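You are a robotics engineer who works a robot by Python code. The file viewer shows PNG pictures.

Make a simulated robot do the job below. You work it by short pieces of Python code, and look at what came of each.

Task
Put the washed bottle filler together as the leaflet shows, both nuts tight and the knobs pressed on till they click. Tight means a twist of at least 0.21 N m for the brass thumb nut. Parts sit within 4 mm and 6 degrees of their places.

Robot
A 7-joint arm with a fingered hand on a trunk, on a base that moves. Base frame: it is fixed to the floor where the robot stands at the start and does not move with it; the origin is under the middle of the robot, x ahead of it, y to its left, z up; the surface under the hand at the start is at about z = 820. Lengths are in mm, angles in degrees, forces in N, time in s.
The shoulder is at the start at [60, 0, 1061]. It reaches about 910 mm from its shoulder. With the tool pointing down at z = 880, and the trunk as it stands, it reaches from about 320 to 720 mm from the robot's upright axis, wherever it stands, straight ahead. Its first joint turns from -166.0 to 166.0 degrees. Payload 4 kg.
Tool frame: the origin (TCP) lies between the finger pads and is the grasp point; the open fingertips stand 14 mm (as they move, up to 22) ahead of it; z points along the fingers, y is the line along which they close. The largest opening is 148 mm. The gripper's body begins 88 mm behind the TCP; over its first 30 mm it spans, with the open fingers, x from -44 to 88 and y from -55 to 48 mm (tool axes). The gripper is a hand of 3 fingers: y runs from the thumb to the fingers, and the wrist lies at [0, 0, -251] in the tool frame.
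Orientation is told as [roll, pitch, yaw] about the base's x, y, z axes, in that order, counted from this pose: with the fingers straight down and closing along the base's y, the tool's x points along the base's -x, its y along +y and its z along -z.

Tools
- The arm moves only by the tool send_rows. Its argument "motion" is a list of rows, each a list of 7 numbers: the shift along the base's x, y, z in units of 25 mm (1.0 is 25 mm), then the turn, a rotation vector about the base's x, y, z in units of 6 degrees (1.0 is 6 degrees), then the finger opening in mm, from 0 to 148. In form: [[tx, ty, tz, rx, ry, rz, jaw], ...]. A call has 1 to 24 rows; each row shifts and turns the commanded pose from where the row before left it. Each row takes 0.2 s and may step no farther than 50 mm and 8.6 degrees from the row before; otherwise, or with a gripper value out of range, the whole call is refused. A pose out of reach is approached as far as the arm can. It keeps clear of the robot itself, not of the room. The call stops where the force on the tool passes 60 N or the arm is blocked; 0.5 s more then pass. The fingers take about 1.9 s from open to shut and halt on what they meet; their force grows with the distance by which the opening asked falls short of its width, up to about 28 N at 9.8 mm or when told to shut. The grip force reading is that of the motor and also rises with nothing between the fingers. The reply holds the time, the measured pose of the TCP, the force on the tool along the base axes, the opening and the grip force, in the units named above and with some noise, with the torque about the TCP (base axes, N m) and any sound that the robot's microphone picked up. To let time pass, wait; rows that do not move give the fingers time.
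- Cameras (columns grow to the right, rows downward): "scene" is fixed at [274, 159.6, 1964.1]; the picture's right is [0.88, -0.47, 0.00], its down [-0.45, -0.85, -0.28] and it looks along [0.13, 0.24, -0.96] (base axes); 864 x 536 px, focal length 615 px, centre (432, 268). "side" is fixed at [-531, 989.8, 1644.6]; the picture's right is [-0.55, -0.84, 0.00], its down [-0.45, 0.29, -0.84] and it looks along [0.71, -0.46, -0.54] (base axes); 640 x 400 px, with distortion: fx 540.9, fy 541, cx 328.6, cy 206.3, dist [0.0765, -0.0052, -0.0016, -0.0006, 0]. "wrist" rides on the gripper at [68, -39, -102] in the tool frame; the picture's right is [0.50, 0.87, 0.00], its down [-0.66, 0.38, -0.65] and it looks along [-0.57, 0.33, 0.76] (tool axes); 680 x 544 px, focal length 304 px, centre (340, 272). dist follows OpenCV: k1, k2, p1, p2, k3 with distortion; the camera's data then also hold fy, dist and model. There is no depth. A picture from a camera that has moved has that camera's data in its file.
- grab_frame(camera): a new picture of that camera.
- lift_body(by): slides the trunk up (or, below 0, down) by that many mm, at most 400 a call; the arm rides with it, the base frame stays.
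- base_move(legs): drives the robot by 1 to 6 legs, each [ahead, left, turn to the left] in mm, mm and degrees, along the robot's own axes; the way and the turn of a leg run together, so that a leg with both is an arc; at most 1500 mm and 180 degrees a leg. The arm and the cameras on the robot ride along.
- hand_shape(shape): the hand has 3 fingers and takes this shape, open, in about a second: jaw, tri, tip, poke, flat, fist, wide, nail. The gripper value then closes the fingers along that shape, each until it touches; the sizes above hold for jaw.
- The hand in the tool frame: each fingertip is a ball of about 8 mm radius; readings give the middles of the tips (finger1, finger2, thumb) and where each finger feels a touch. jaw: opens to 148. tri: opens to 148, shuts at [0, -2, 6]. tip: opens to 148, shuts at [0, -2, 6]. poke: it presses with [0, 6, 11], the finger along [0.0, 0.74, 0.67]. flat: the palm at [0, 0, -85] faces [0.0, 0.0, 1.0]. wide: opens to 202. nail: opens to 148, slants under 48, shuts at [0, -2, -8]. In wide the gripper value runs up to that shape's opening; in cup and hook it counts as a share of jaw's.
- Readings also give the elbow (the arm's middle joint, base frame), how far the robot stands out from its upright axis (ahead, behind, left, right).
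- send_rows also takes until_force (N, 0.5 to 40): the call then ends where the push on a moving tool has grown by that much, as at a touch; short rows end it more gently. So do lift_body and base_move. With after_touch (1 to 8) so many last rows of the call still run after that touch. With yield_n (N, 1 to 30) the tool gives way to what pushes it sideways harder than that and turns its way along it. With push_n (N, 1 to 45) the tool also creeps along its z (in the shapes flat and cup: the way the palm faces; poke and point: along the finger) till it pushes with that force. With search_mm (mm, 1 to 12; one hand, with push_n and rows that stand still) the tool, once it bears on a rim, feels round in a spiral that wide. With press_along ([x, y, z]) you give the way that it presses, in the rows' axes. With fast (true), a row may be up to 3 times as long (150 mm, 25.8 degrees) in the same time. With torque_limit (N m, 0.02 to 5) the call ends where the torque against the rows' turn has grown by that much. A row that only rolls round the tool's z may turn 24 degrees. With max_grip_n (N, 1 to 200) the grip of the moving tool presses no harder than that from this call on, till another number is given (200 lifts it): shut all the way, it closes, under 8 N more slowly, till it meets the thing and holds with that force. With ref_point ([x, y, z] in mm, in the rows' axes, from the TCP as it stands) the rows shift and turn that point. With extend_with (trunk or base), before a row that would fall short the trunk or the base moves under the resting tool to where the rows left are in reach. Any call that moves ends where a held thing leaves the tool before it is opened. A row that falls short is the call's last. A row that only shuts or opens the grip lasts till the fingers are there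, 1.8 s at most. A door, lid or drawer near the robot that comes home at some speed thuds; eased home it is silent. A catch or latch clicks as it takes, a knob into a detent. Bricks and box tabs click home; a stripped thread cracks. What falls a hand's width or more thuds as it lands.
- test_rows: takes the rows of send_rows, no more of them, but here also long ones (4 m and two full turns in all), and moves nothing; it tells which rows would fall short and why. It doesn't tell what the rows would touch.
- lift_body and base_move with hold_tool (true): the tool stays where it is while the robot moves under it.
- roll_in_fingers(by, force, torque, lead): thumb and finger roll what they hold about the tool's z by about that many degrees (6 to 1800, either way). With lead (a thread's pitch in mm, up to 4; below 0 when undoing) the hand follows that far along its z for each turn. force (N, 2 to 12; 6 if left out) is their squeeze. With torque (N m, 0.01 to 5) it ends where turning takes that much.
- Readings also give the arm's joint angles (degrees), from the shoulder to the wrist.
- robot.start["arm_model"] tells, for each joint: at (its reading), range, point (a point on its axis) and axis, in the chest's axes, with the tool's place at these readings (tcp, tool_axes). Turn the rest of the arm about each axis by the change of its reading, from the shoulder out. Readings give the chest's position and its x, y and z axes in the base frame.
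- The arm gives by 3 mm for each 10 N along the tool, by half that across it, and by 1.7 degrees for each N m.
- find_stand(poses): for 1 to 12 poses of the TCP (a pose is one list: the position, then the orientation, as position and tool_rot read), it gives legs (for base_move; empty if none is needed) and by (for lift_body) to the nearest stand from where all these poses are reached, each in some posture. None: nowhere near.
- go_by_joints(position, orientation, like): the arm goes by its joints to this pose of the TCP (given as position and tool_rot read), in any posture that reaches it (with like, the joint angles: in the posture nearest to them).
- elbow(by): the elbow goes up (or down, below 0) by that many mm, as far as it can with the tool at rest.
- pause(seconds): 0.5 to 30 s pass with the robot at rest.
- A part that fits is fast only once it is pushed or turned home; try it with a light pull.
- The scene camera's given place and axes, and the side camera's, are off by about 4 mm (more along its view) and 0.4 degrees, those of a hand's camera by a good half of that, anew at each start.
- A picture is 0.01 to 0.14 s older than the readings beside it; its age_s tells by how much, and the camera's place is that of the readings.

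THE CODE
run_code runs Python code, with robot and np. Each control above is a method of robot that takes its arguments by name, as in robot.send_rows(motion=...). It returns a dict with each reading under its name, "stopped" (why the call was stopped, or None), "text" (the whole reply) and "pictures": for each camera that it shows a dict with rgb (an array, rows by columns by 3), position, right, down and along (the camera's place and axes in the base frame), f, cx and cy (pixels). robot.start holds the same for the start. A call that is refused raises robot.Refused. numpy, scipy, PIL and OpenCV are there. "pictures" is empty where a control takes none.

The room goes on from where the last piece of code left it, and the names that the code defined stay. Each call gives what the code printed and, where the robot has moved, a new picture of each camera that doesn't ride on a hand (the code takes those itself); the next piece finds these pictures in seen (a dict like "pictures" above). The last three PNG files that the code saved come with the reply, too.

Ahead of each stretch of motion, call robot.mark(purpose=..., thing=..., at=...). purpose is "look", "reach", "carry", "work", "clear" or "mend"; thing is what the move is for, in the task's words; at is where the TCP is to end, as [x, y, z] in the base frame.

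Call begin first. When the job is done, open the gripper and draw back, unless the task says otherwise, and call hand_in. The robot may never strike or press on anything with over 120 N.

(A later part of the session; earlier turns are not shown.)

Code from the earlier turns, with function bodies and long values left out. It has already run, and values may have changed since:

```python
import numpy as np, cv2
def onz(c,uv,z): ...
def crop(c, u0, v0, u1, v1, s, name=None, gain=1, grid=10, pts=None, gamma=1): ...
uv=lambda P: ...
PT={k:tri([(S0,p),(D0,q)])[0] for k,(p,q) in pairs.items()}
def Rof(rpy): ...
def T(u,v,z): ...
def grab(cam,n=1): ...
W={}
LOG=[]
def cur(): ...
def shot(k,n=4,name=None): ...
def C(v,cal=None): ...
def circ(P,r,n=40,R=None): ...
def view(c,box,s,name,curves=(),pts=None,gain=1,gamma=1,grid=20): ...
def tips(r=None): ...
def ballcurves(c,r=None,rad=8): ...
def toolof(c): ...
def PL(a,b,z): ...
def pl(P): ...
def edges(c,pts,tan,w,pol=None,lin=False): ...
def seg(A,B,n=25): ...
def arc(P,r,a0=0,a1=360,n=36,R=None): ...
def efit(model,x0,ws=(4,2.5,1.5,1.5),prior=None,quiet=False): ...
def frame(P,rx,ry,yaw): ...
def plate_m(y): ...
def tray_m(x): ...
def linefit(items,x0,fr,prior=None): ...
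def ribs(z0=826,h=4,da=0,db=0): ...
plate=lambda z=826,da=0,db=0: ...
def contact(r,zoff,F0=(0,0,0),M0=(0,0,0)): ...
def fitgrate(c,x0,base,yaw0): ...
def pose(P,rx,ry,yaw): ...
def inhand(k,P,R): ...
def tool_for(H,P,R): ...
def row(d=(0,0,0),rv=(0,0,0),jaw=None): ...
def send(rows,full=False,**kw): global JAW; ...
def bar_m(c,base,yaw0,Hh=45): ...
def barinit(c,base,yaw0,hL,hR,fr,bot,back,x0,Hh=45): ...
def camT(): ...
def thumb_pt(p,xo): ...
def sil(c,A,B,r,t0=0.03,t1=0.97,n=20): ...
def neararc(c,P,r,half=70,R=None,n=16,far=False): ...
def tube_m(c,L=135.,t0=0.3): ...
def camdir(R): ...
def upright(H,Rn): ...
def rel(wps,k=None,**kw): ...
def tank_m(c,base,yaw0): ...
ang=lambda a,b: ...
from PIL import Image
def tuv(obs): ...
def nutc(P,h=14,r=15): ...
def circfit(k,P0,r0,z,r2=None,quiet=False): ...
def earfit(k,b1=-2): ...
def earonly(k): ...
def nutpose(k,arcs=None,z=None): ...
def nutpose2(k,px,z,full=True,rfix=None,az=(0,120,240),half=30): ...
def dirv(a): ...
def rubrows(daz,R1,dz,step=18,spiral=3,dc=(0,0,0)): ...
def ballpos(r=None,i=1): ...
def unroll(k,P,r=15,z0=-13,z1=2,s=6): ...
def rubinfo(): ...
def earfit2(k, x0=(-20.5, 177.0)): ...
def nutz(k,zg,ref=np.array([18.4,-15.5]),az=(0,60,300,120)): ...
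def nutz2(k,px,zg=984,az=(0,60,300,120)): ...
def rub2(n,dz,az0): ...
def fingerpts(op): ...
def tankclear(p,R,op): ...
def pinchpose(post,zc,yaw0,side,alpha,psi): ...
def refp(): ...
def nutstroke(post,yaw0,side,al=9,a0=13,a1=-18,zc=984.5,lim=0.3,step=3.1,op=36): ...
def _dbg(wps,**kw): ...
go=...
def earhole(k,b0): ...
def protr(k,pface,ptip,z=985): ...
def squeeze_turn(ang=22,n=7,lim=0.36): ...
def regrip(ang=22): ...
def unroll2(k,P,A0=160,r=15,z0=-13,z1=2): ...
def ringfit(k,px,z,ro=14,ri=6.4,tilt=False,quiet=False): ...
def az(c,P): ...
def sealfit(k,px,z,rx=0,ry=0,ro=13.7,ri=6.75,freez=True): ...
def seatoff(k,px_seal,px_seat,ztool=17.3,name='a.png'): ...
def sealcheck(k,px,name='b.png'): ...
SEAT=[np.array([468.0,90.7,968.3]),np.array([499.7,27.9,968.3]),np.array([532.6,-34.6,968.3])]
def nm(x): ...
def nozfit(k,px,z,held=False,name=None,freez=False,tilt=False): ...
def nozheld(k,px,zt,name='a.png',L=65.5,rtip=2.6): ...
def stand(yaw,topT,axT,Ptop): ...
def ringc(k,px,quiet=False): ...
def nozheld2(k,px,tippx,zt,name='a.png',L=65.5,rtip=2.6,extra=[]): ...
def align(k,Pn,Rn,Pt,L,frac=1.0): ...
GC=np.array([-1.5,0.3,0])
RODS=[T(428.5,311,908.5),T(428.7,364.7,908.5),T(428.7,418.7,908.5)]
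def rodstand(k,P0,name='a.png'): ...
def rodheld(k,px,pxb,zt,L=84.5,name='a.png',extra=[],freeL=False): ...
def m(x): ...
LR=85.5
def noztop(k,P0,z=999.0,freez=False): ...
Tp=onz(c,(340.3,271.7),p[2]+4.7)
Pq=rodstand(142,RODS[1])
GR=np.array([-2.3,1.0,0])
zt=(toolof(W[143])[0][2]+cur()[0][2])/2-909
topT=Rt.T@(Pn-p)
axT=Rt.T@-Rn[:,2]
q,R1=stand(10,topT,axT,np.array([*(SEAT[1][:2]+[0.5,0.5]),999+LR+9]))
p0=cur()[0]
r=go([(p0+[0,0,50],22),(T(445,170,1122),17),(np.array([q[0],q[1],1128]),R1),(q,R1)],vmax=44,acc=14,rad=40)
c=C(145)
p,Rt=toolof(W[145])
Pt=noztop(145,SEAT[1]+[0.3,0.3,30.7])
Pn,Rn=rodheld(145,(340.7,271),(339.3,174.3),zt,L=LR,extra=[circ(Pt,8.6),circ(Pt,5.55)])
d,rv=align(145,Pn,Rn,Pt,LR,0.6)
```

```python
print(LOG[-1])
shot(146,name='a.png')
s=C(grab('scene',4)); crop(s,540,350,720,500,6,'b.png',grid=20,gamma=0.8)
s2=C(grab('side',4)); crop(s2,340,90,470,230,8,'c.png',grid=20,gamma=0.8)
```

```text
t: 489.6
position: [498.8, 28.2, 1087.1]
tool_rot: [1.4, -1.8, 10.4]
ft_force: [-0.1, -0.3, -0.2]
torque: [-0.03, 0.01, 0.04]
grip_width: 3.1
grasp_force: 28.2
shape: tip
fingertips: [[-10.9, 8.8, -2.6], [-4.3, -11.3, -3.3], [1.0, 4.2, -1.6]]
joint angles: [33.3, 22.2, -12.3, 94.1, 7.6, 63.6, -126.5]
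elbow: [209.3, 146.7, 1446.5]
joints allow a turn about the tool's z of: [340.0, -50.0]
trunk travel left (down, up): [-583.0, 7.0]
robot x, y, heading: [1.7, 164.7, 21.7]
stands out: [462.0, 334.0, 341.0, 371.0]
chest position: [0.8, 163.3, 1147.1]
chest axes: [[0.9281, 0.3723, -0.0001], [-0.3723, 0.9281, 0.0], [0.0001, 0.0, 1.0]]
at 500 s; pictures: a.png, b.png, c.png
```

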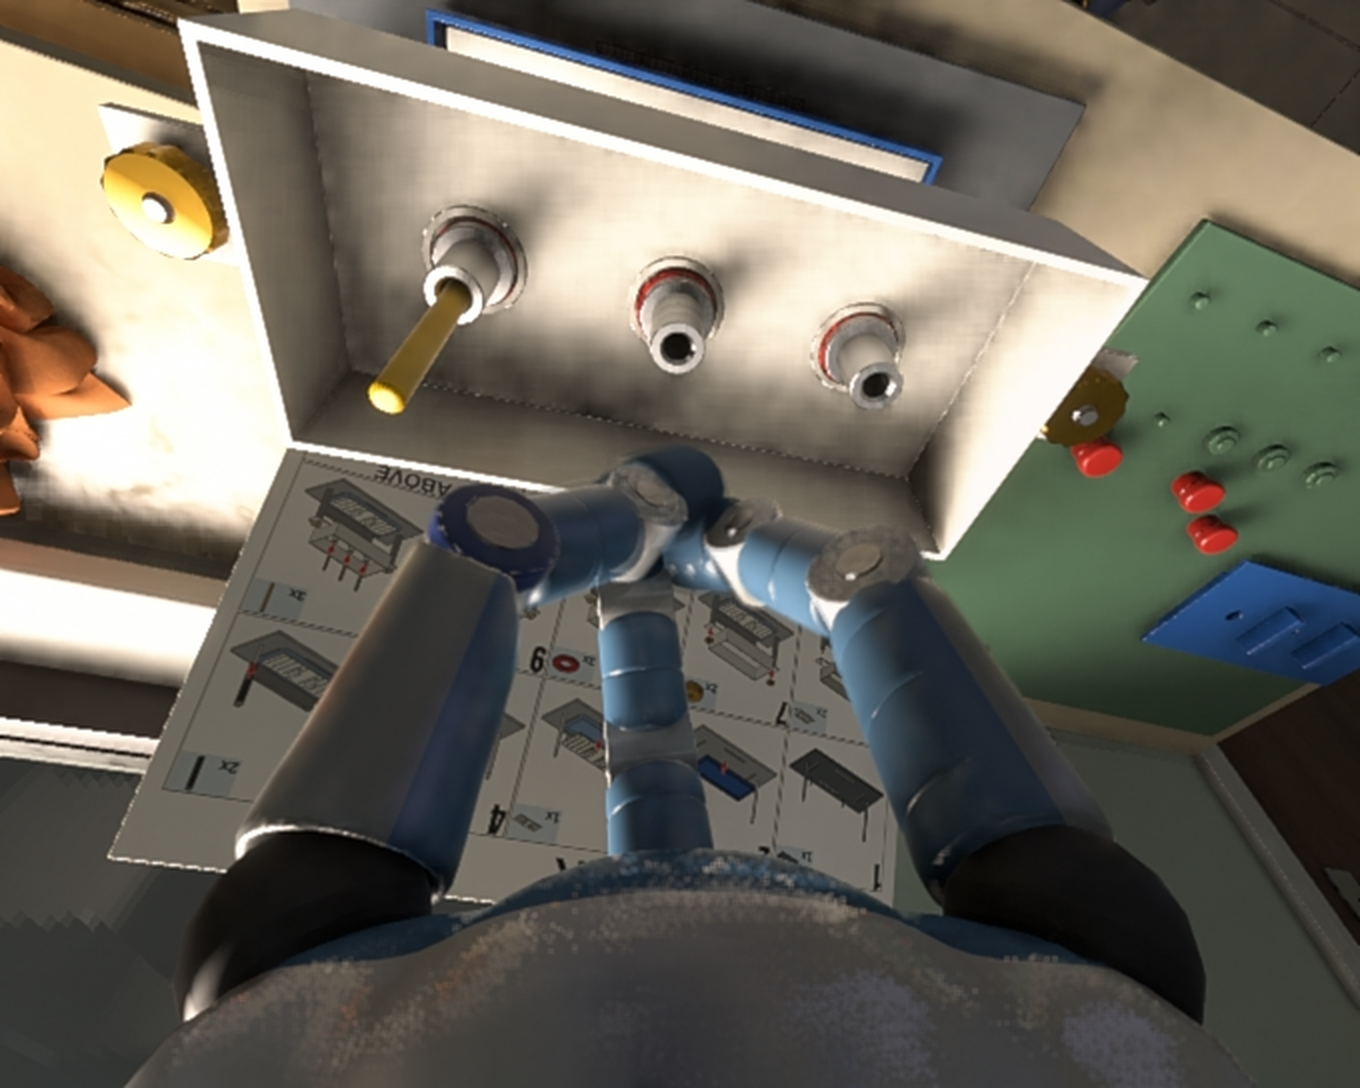

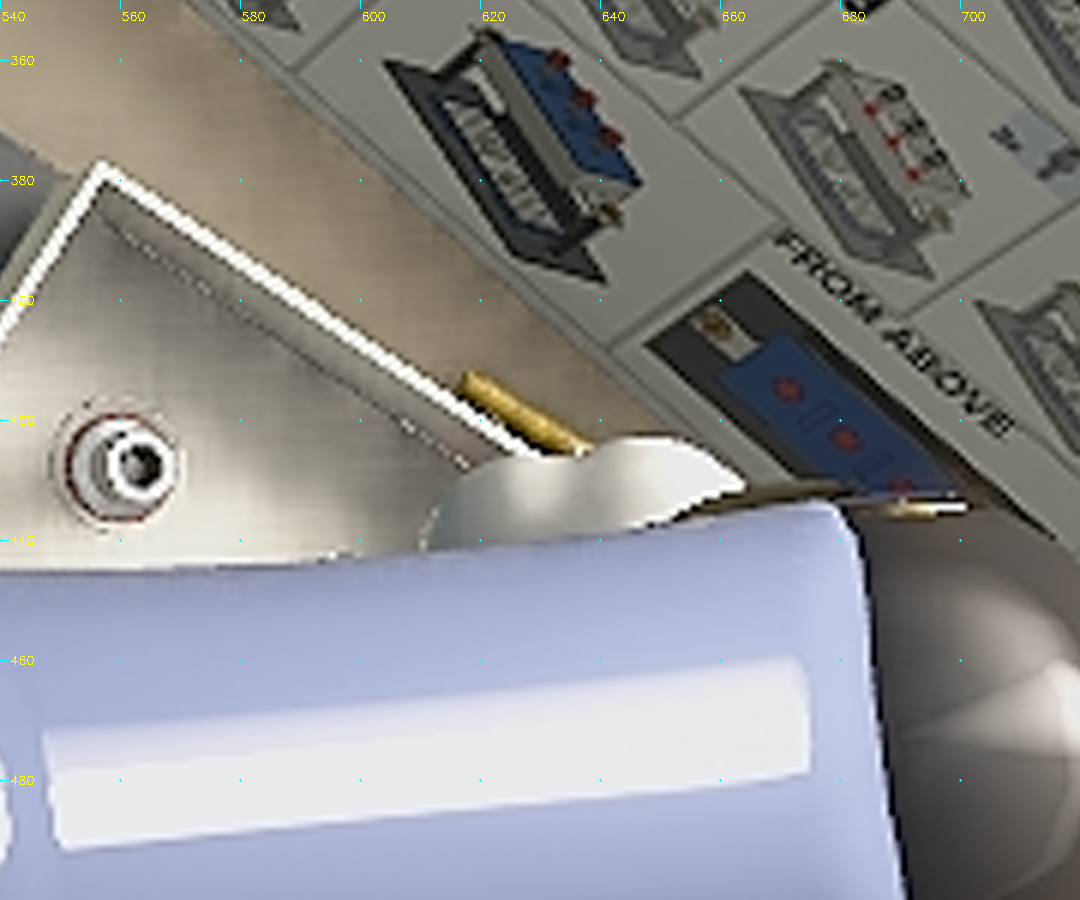

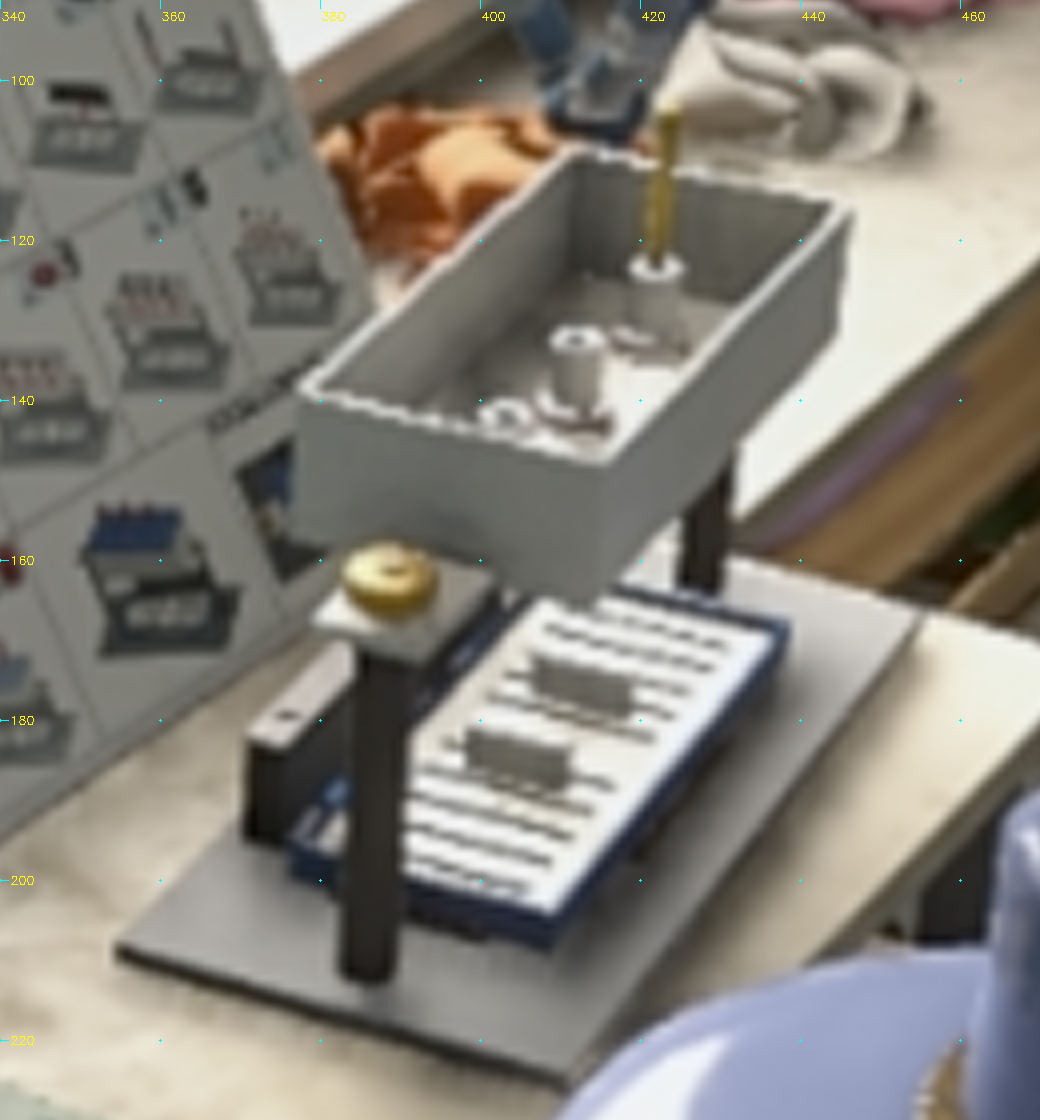

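```python
for z in (826,834,880):
    print(z,[ (pl(onz(s,q,z)).round(1),uv(onz(s,q,z)).round(1)) for q in [(617.3,413),(637,425.5)]])
print('leaflet bottom in plate frame',pl(T(624,85,822)),pl(T(600,-334,819)),'top',pl(T(770,77,1084)),pl(T(748,-342,1078)))
print([k for k in PT]); 
for k in PT: print(k,PT[k])
```

```text
826 [(array([101. , -25.2, 826. ]), array([ 575.8, -176.8,  826. ])), (array([102.2, -65.2, 826. ]), array([ 580.5, -216.5,  826. ]))]
834 [(array([ 99.4, -23.5, 834. ]), array([ 574. , -175.2,  834. ])), (array([100.5, -63.2, 834. ]), array([ 578.7, -214.7,  834. ]))]
880 [(array([ 89.7, -13.6, 880. ]), array([ 563.5, -166.2,  880. ])), (array([ 90.8, -51.7, 880. ]), array([ 568. , -204.1,  880. ]))]
leaflet bottom in plate frame [171.82 231.41 822.  ] [ 111.4  -183.91  819.  ] top [ 316.57  210.71 1084.  ] [ 258.13 -204.78 1078.  ]
['matFL', 'matFR', 'matBL', 'tube1', 'tube2', 'tankhole', 'tankFL', 'tankFR', 'tankBR', 'tankBL', 'lidh1', 'lidh2', 'lidh3', 'noz1', 'noz2', 'noz3', 'rod1', 'rod2', 'rod3', 'barh1', 'barh2', 'nut1', 'nut2', 'knob1', 'knob2', 'knob3', 'seal1', 'seal2', 'seal3', 'trayFL', 'trayFR', 'trayBR', 'trayBL', 'grFL', 'grBL', 'grBR', 'postL', 'postR', 'pinL', 'pinR', 'baseBL', 'baseFL', 'pegA', 'pegB', 'pegC', 'pegD', 'ear2', 'th3', 'leafTL', 'leafTR', 'leafBR', 'leafBL', 'leafsill']
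matFL [133.96998514 710.97689222 829.96083064]
matFR [318.32903398 259.47669784 822.7320893 ]
matBL [519.32224363 865.49782279 825.88734894]
tube1 [629.63388584 479.13996006 955.59575599]
tube2 [651.20548919 423.55941947 956.72397925]
tankhole [483.36016474 822.89937033 828.79670762]
tankFL [447.20630856 764.41173835 876.42027301]
tankFR [536.59749482 545.11580433 877.74514355]
tankBR [637.32399631 582.90927468 878.21856724]
tankBL [550.05282806 804.74075719 875.38993345]
lidh1 [379.03782306 754.5730437  833.02738941]
lidh2 [404.75551924 689.1808403  833.64154389]
lidh3 [430.8429378  624.02883528 833.37670226]
noz1 [179.38366625 699.81784866 889.62529434]
noz2 [199.22801553 649.20170793 890.09713406]
noz3 [219.53887793 599.13329865 890.34097456]
rod1 [239.63955048 548.90771615 907.57878109]
rod2 [260.31291421 498.61686345 908.05924407]
rod3 [280.34311639 448.67999105 908.69278902]
barh1 [229.468785   651.36144059 868.55135449]
barh2 [293.81204826 493.17378893 867.22621397]
nut1 [352.33104663 489.23865383 839.12248908]
nut2 [331.0384194  432.02030936 838.51412046]
knob1 [406.06532131 496.06855729 845.74327556]
knob2 [396.68802551 442.18120303 846.1742509 ]
knob3 [429.73090646 351.99566339 844.07976006]
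seal1 [303.4348332  385.46588312 831.33948306]
seal2 [425.61736841 396.67394046 826.99903539]
seal3 [615.14418646 400.32236785 826.6147264 ]
trayFL [408.46994951 553.12934331 836.74482811]
trayFR [496.66372421 329.67838191 839.29122265]
trayBR [585.94926201 367.83542967 841.83866327]
trayBL [492.43200385 587.22912502 847.23105956]
grFL [215.78071439 739.41186308 831.23404485]
grBL [300.33025887 772.2155742  830.04028157]
grBR [384.32073487 557.9483985  828.74049638]
postL [426.64471358 171.04345786 986.43801314]
postR [ 568.08363436 -110.41989889  989.69713101]
pinL [522.47505787 134.9433719  856.46520667]
pinR [597.79155803 -16.29039004 861.40721727]
baseBL [490.04132946 230.67658573 824.21812543]
baseFL [341.441591   155.08771154 824.66991653]
pegA [339.63246704 297.66167208 829.18249689]
pegB [319.69666047 347.61179755 828.84394552]
pegC [407.20119848 318.17926012 829.32341951]
pegD [387.92100751 366.65548539 829.15099435]
ear2 [602.20279049 524.49445639 828.6331697 ]
th3 [568.04324707 608.56079857 829.71612243]
leafTL [ 685.57631055  359.66722749 1083.99628834]
leafTR [ 821.6153742   -37.07113692 1078.42326715]
leafBR [680.93030335 -84.65822739 819.14460003]
leafBL [546.62159066 312.19108142 822.14527561]
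leafsill [731.01187321 464.54510908 883.73568684]
at 500 s; pictures: none, as the robot has not moved
```

```python
p0=cur()[0]; R1=Rof([0,0,20]); q=RODS[2]-R1@GR
robot.mark(purpose='reach',thing='yellow rod',at=[float(q[0]),float(q[1]),904.0])
r=go([(T(450,200,1070),16,24),(q+[0,0,85],20,24),(q+[0,0,26],20,24)],rad=40)
print(r['fingertips'])
shot(147); c=C(147); p,Rt=toolof(W[147]); Pq=rodstand(147,RODS[2])
SC=grab('scene',6); s=C(SC); crop(s,540,350,720,500,6,'b.png',grid=20,gamma=0.8)
SD=grab('side',6); s2=C(SD); crop(s2,340,90,470,230,8,'c.png',grid=20,gamma=0.8)
```

```text
t 501.9 stop stopped in row 1: the held thing left the tool; the commanded pose is now the measured one pos [499.3, 28.4, 1087.6] uv [ 473.6 -160.7 1087.6] rot [1.4, -1.8, 10.4] F [-0.7, 0.0, -0.1] M [-0.02, 0.03, 0.0] w 0.0 g 28.2
    {"joints allow a turn about the tool's z of": [340.0, -50.0], 'stopped in row 1': 'the held thing left the tool; the commanded pose is now the measured one'}
[[-12.4, 5.6, -1.4], [-8.8, -9.8, 3.5], [-0.4, 2.1, 3.2]]
fit [240.64 548.81 908.5    4.  ] inl 4/80 med 0.00
[428.7 418.7 908.5] tool [162.99794339 554.37375294 188.99608656]
at 511 s; pictures: scene, side, a.png, b.png, c.png
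```

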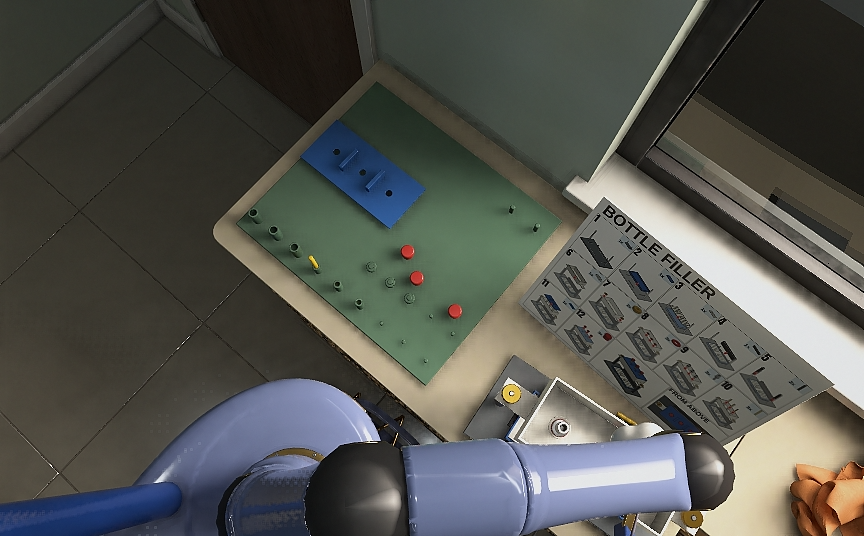

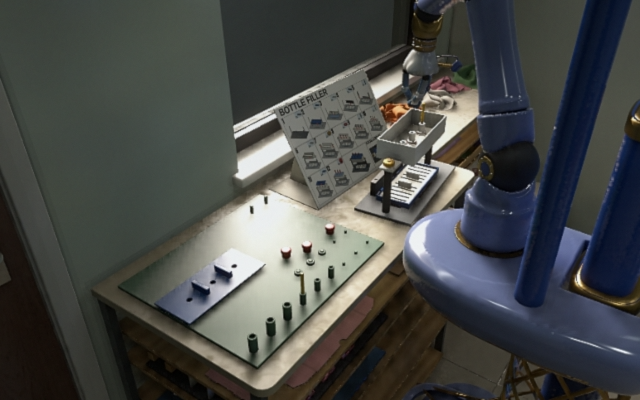

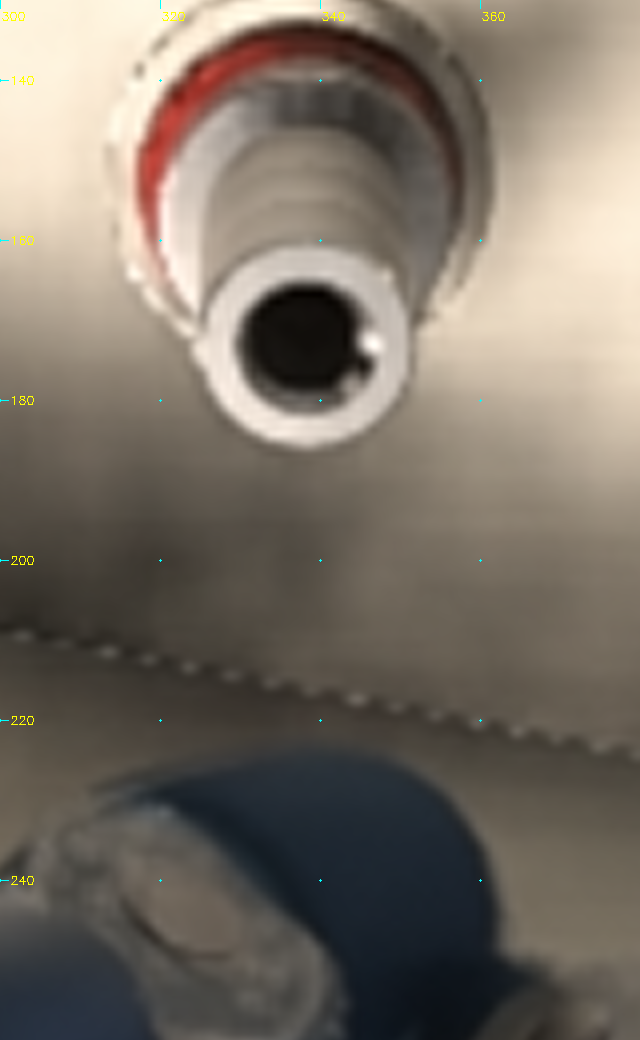

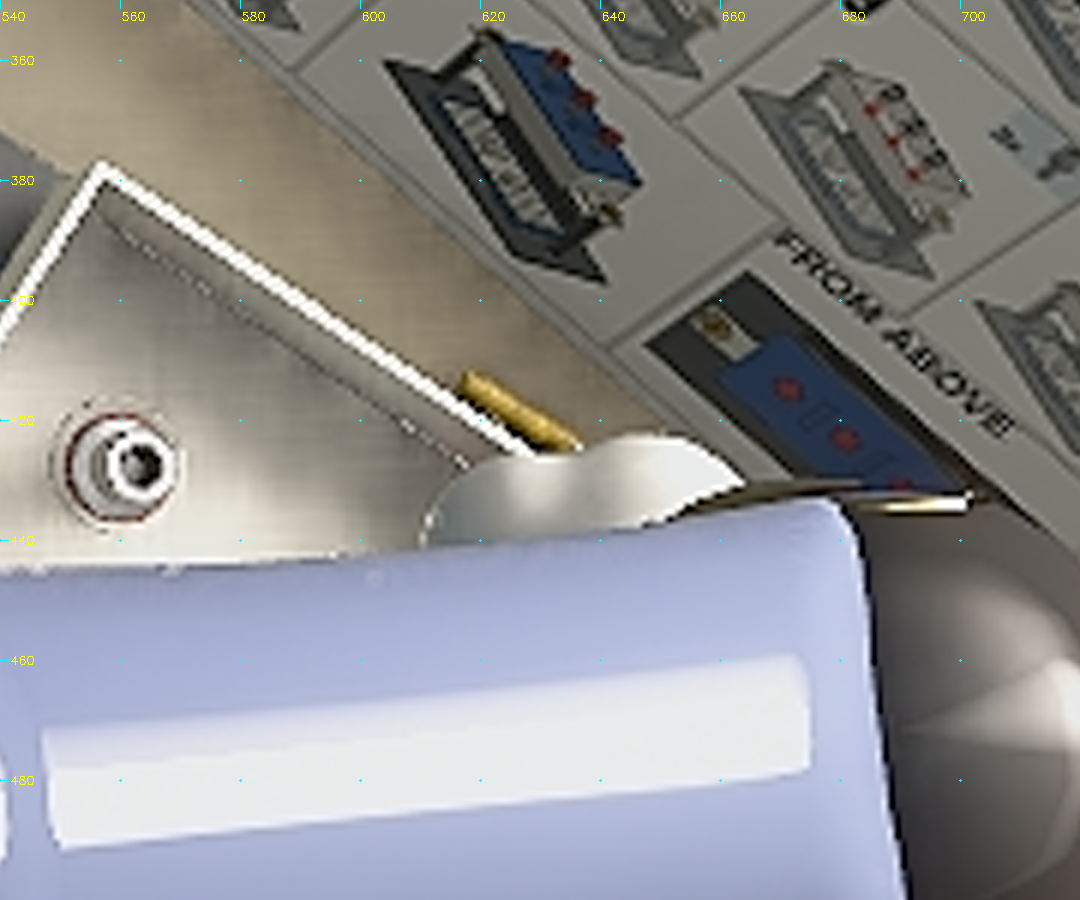

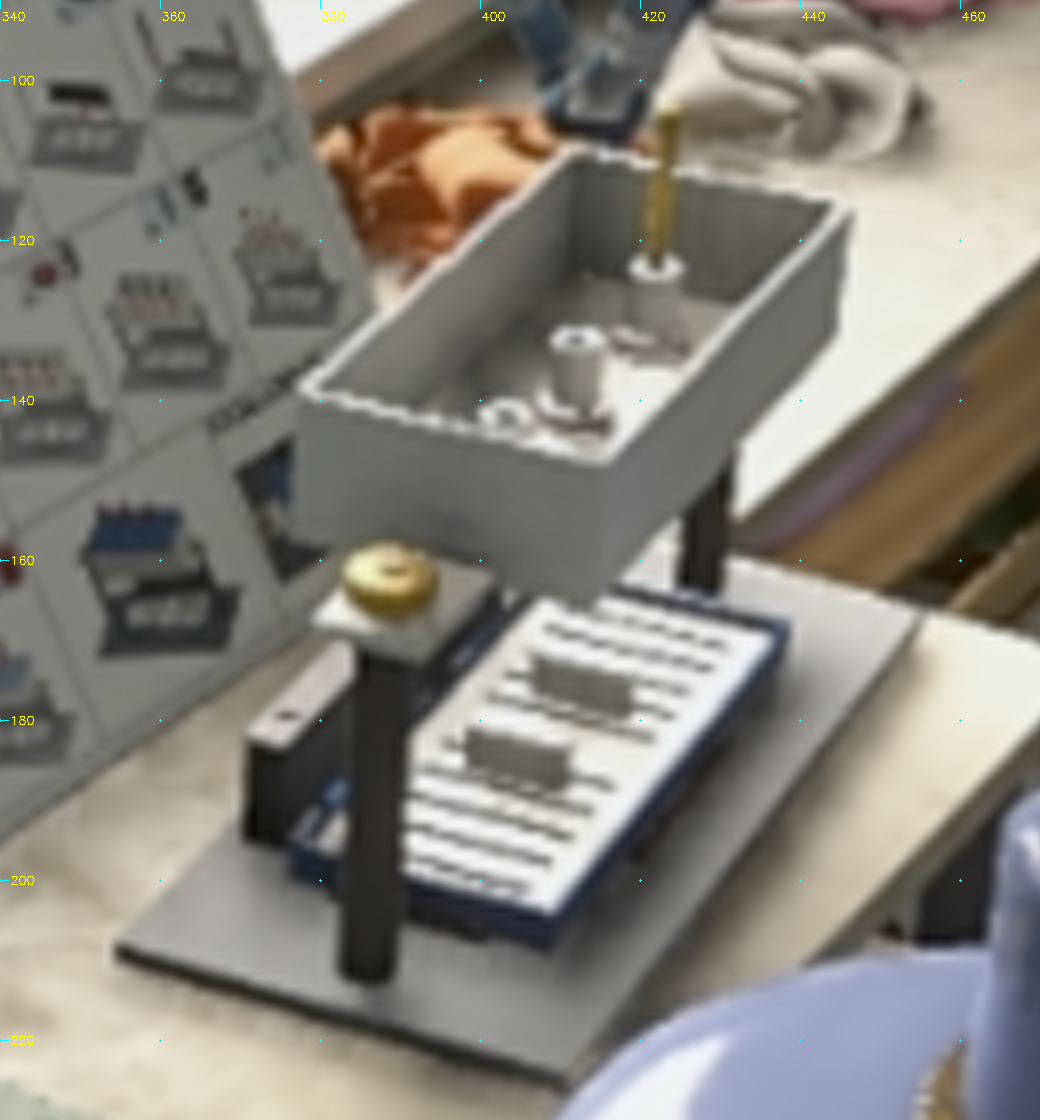

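```python
r=go([(T(450,200,1070),16,24),(q+[0,0,85],20,24),(q+[0,0,26],20,24)],rad=40)
print(r['fingertips'])
if not r['stopped']:
    shot(147); c=C(147); p,Rt=toolof(W[147]); Pq=rodstand(147,RODS[2])
    SC=grab('scene',6); s=C(SC); crop(s,540,350,720,500,6,'b.png',grid=20,gamma=0.8)
    Image.fromarray(W[147]['rgb']).resize((1360,1088),Image.LANCZOS).save('c.png')
```

```text
t 517.0 stop None pos [239.5, 547.6, 933.1] uv [427.2 418.  933.1] rot [-0.5, 0.1, 19.9] F [0.1, -0.9, 0.6] M [0.03, -0.01, -0.03] w 24.9 g 0.1
    {"joints allow a turn about the tool's z of": [270.0, -180.0]}
[[17.3, 9.7, 6.7], [-17.2, 9.6, 6.8], [-0.6, -19.9, 6.0]]
fit [240.34 548.18 908.61   3.96] inl 69/80 med 0.10
[428.2 418.2 908.6] tool [-4.56335941  0.46336078 25.570407  ]
at 517 s; pictures: scene, side, a.png, b.png, c.png
```

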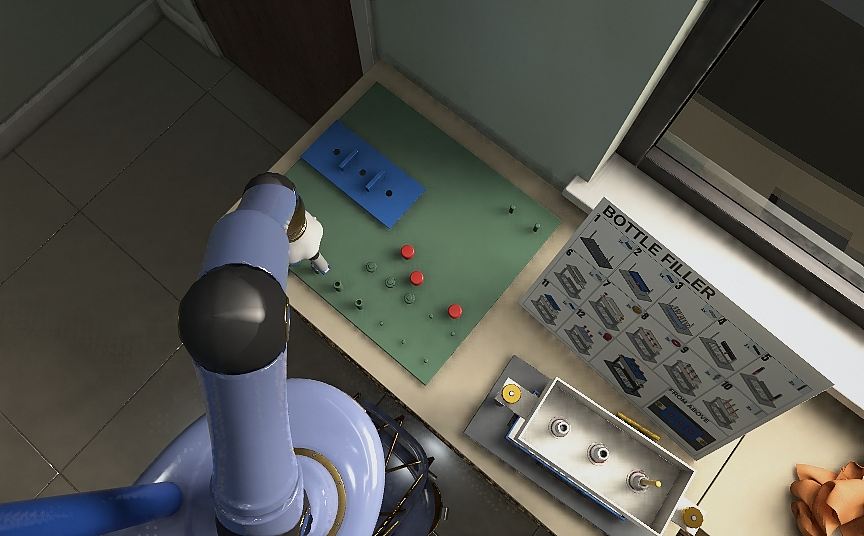

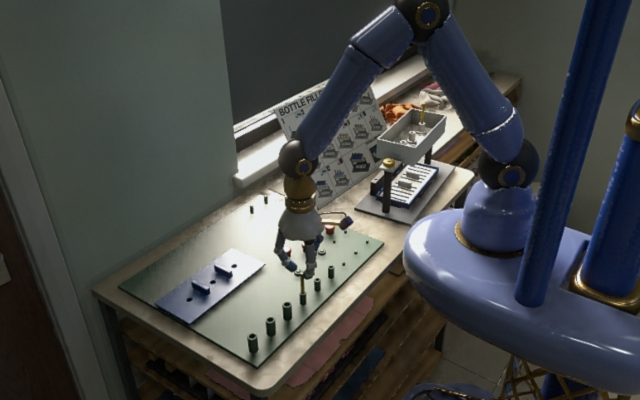

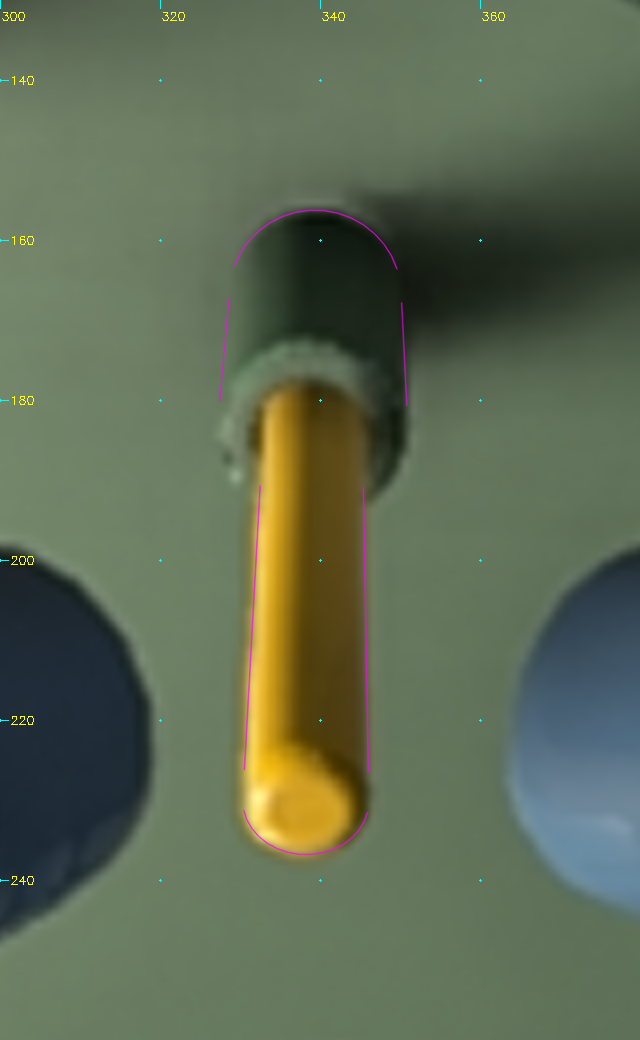

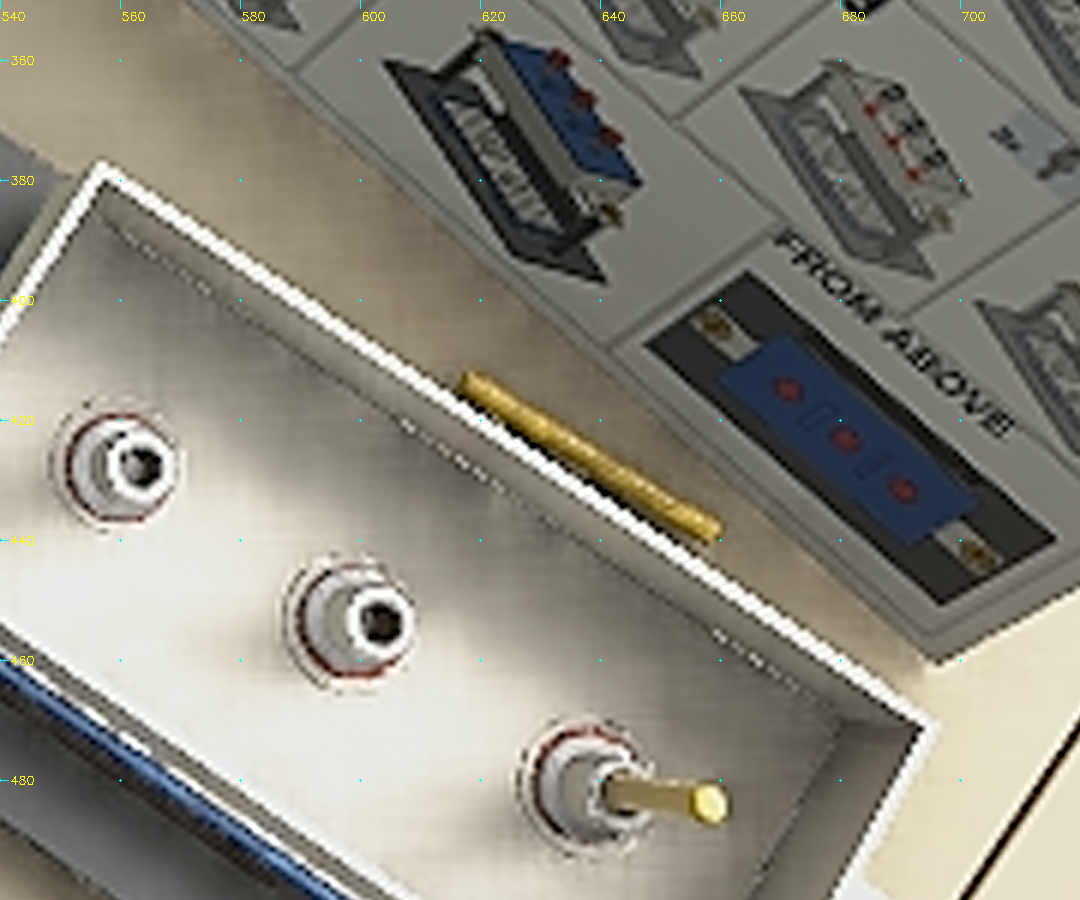

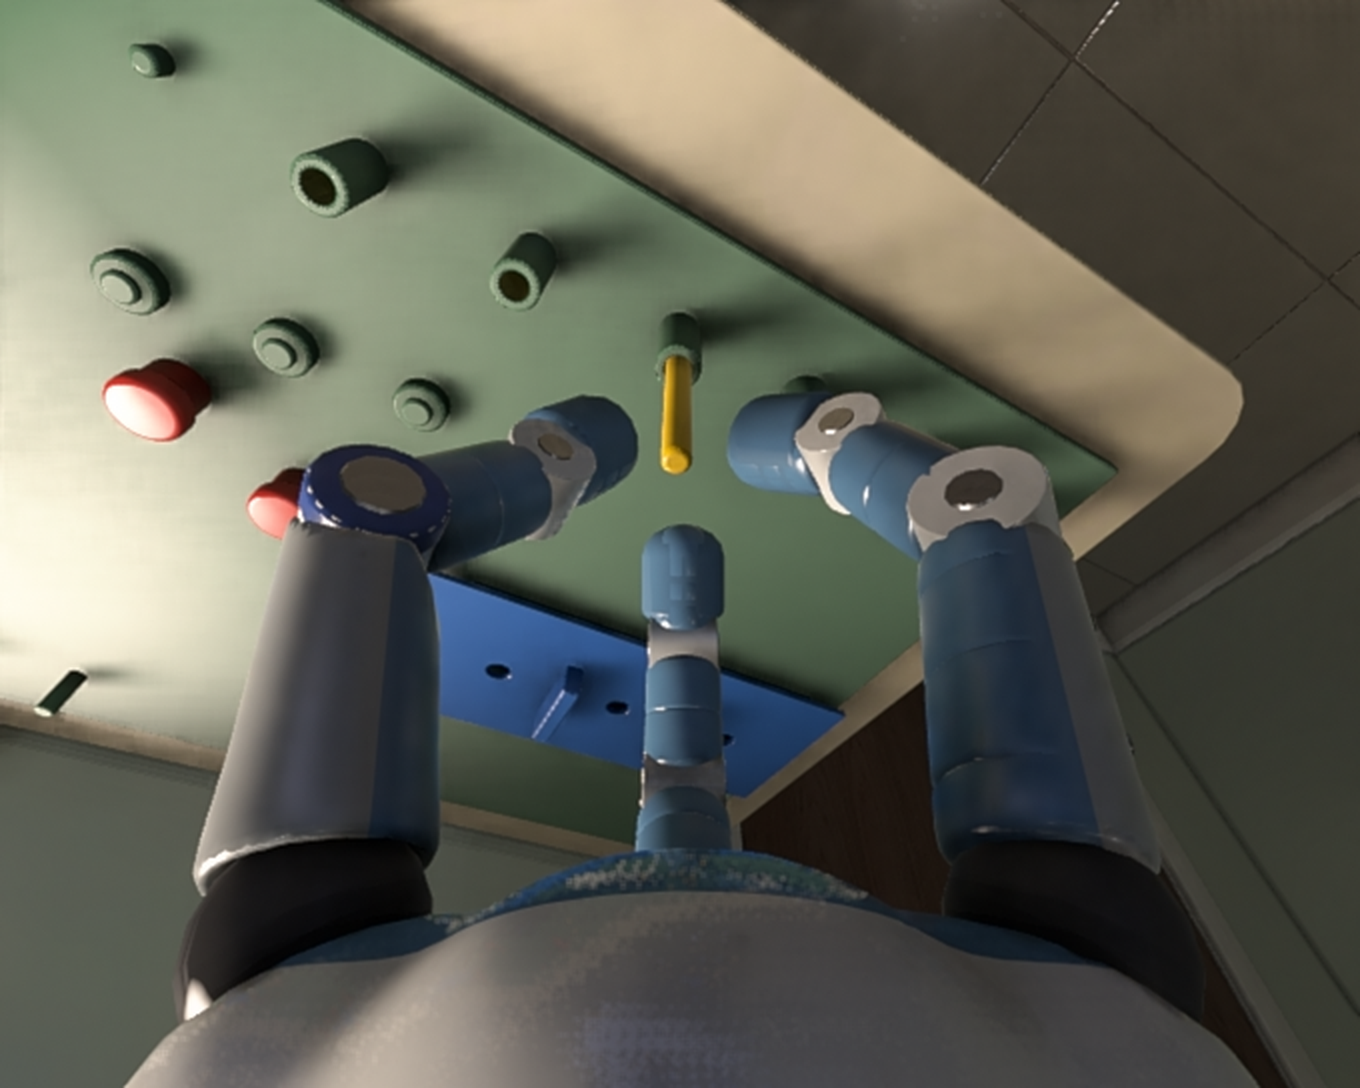

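```python
GR=np.array([-1.6,0.4,0])
d=Pq-Rt@(GR+[0,0,-4.5])-p; print(d)
r=send([row((d[0]*0.5,d[1]*0.5,d[2]*0.3),jaw=20),row((d[0]*0.5,d[1]*0.5,d[2]*0.4)),row((0,0,d[2]*0.3)),row(jaw=0)],max_grip_n=8,full=True)
shot(148); zt=(toolof(W[148])[0][2]+cur()[0][2])/2-909; print(zt)
crop(C(148),280,150,400,290,7,'b.png',grid=10)
```

```text
[  2.75534061   0.82726717 -30.07887328]
t: 519.1
position: [240.3, 548.3, 904.5]
tool_rot: [-0.3, -0.1, 19.9]
ft_force: [0.2, 0.1, -0.5]
torque: [0.04, 0.02, 0.01]
grip_width: 5.1
grasp_force: 7.7
shape: tip
fingertips: [[7.7, 3.3, 6.0], [-8.9, 5.8, 6.2], [0.3, -9.9, 5.0]]
touch: [[3.6, 2.0, 6.1], [-4.0, 1.7, 6.3], [-1.0, -4.1, 4.8]]
joint angles: [-28.1, 32.9, 15.7, 117.1, -16.3, 32.2, -32.7]
elbow: [182.8, 356.0, 1410.7]
joints allow a turn about the tool's z of: [270.0, -180.0]
trunk travel left (down, up): [-583.0, 7.0]
robot x, y, heading: [1.7, 164.7, 21.7]
stands out: [422.0, 334.0, 341.0, 327.0]
chest position: [0.7, 163.5, 1147.1]
chest axes: [[0.9281, 0.3723, 0.0], [-0.3723, 0.9281, -0.0001], [0.0, 0.0001, 1.0]]
-4.353450312740506
at 519 s; pictures: scene, side, b.png
```

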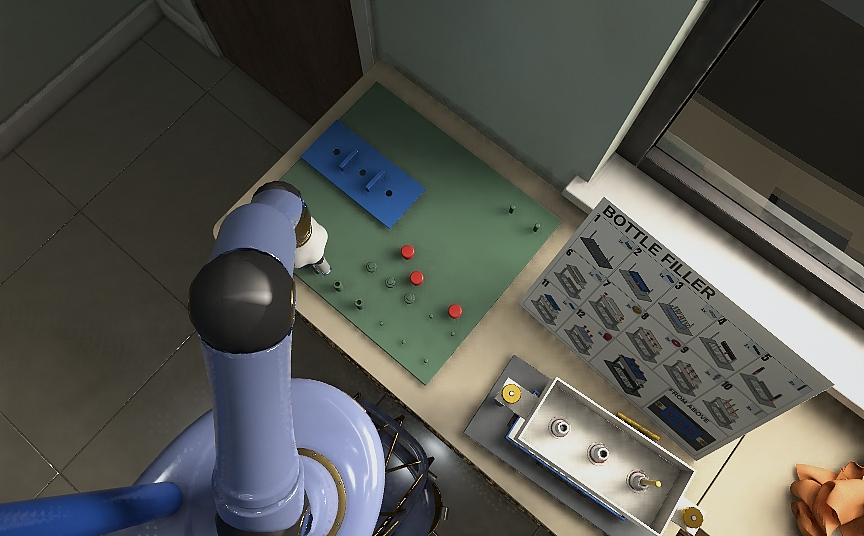

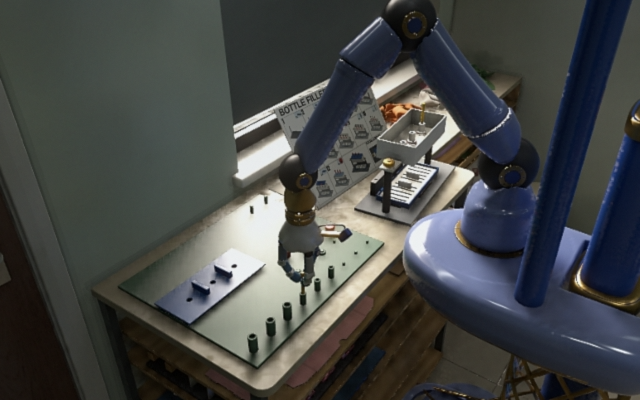

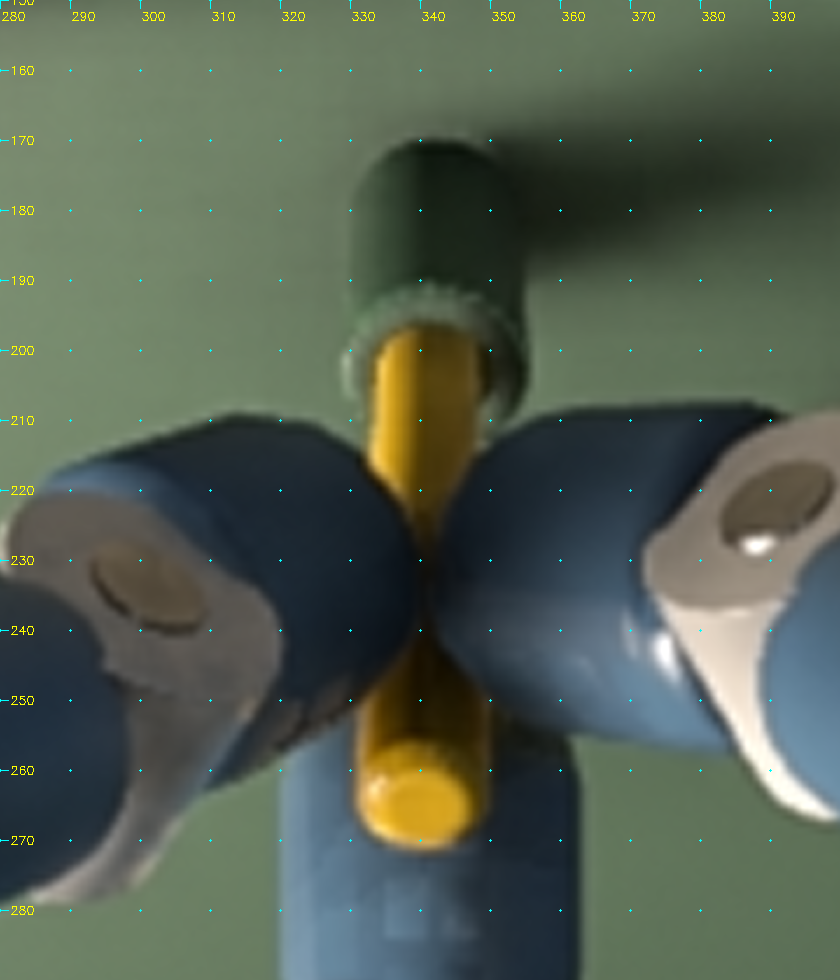

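```python
robot.mark(purpose='carry',thing='yellow rod',at=[float(SEAT[1][0]),float(SEAT[1][1]),1054.0])
r=send([row((0,0,6)),row((0,0,14)),row((0,0,20)),row((0,0,14))]); print(r['fingertips'])
shot(149); Pn,Rn=rodheld(149,(340.3,265),(341,174.5),zt,L=LR)
```

```text
t 520.3 stop None pos [238.0, 547.8, 956.8] uv [425.9 418.8 956.8] rot [-0.2, -0.1, 19.9] F [1.0, 0.1, -0.2] M [-0.01, 0.02, -0.01] w 5.0 g 7.7
    {'touch': [[3.0, 1.2, 6.3], [-4.4, 2.3, 5.8], [-0.4, -5.7, 5.2]], "joints allow a turn about the tool's z of": [270.0, -180.0]}
[[8.1, 4.4, 4.4], [-8.9, 5.8, 6.2], [0.3, -9.9, 5.0]]
fit [2.3964e+02 5.4631e+02 9.6160e+02 1.7000e-01 5.5000e-01] inl 62/62 med 0.09
top [-2.12524096  0.19084592 -4.35495519] axis(tool) [0.00798426 0.01228649 0.99989264] tip [238.81726887 546.55492949 876.10842344] tilt [0.16575149 0.55190934]
at 520 s; pictures: scene, side, a.png
```

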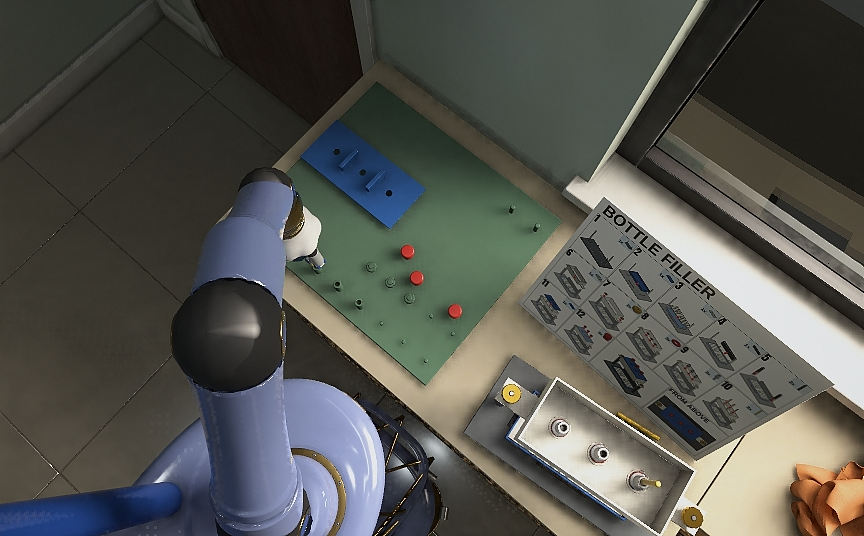

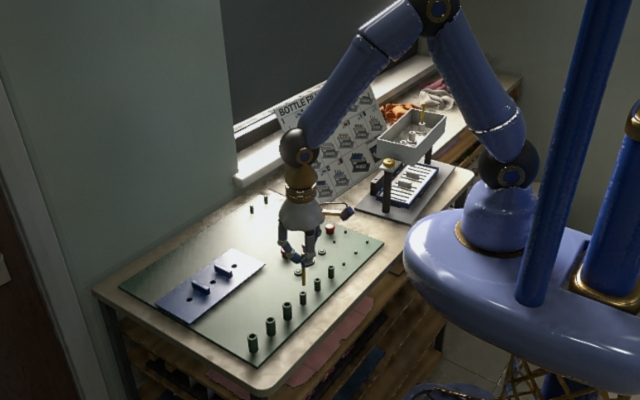

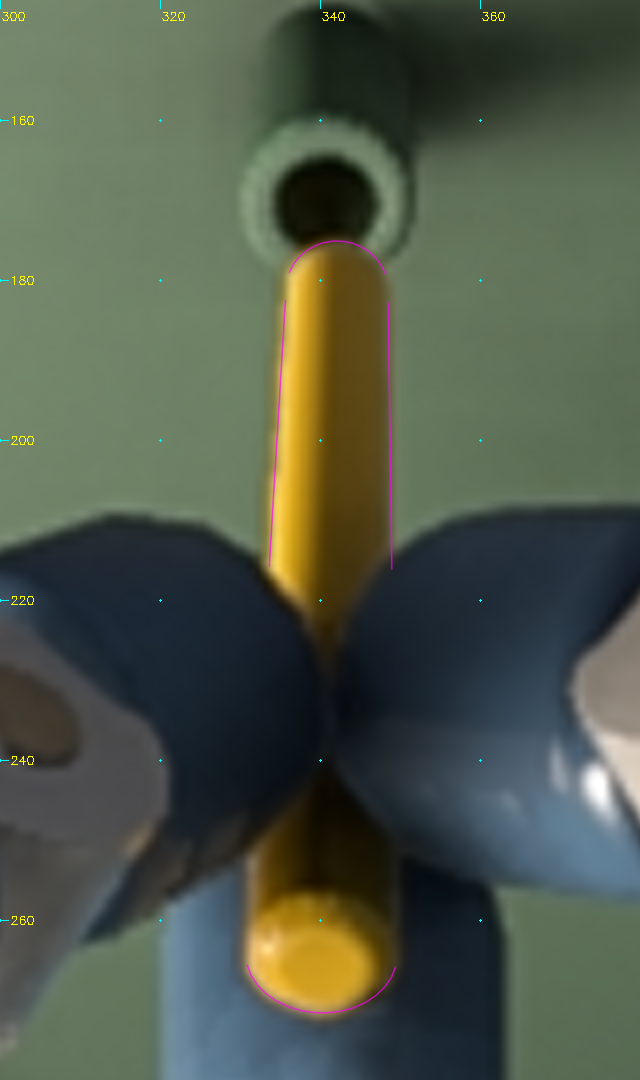

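```python
p,Rt=toolof(W[149]); topT=Rt.T@(Pn-p); axT=Rt.T@-Rn[:,2]
q,R1=stand(10,topT,axT,np.array([*(SEAT[1][:2]+[0.5,0.8]),999+LR+9])); print(q)
p0=cur()[0]
r=go([(p0+[0,0,50],20),(T(445,170,1122),15),(np.array([q[0],q[1],1128]),R1),(q,R1)],vmax=40,acc=11,rad=40); print(r['fingertips'])
shot(150); c=C(150); p,Rt=toolof(W[150])
Pt=noztop(150,SEAT[1]+[0.5,1,30.7])
Pn,Rn=rodheld(150,(340.3,265.5),(341.7,175),zt,L=LR,extra=[circ(Pt,8.6),circ(Pt,5.55)])
d,rv=align(150,Pn,Rn,Pt,LR,0.6); print(d,rv)
```

```text
[ 498.18379361   28.09627463 1089.13088871]
t 525.0 stop None pos [500.7, 28.3, 1089.5] uv [ 474.8 -161.3 1089.5] rot [-0.4, -0.2, 10.2] F [0.1, 1.5, 1.1] M [0.0, 0.03, -0.03] w 5.3 g 8.3
    {'touch': [[3.5, 0.4, 4.8], [-3.6, 2.2, 5.2], [-1.8, -3.7, 5.2]], "joints allow a turn about the tool's z of": [340.0, -50.0]}
[[8.1, 4.4, 4.4], [-8.1, 5.3, 4.4], [0.3, -9.9, 5.0]]
fit [501.94  30.72 999.  ] inl 41/48 med 0.16
fit [5.02950e+02 2.86100e+01 1.09427e+03 1.00000e+00 4.10000e-01] inl 58/62 med 0.18
top [-2.80045562 -0.07631764 -4.34261131] axis(tool) [0.00758583 0.02711183 0.99960362] tip [ 502.34615957   30.09669982 1008.78529319] tilt [0.99629007 0.40534654]
[-0.75511148  1.47335692  0.        ] [-0.59773893 -0.24319364  0.        ]
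at 525 s; pictures: scene, side, a.png
```

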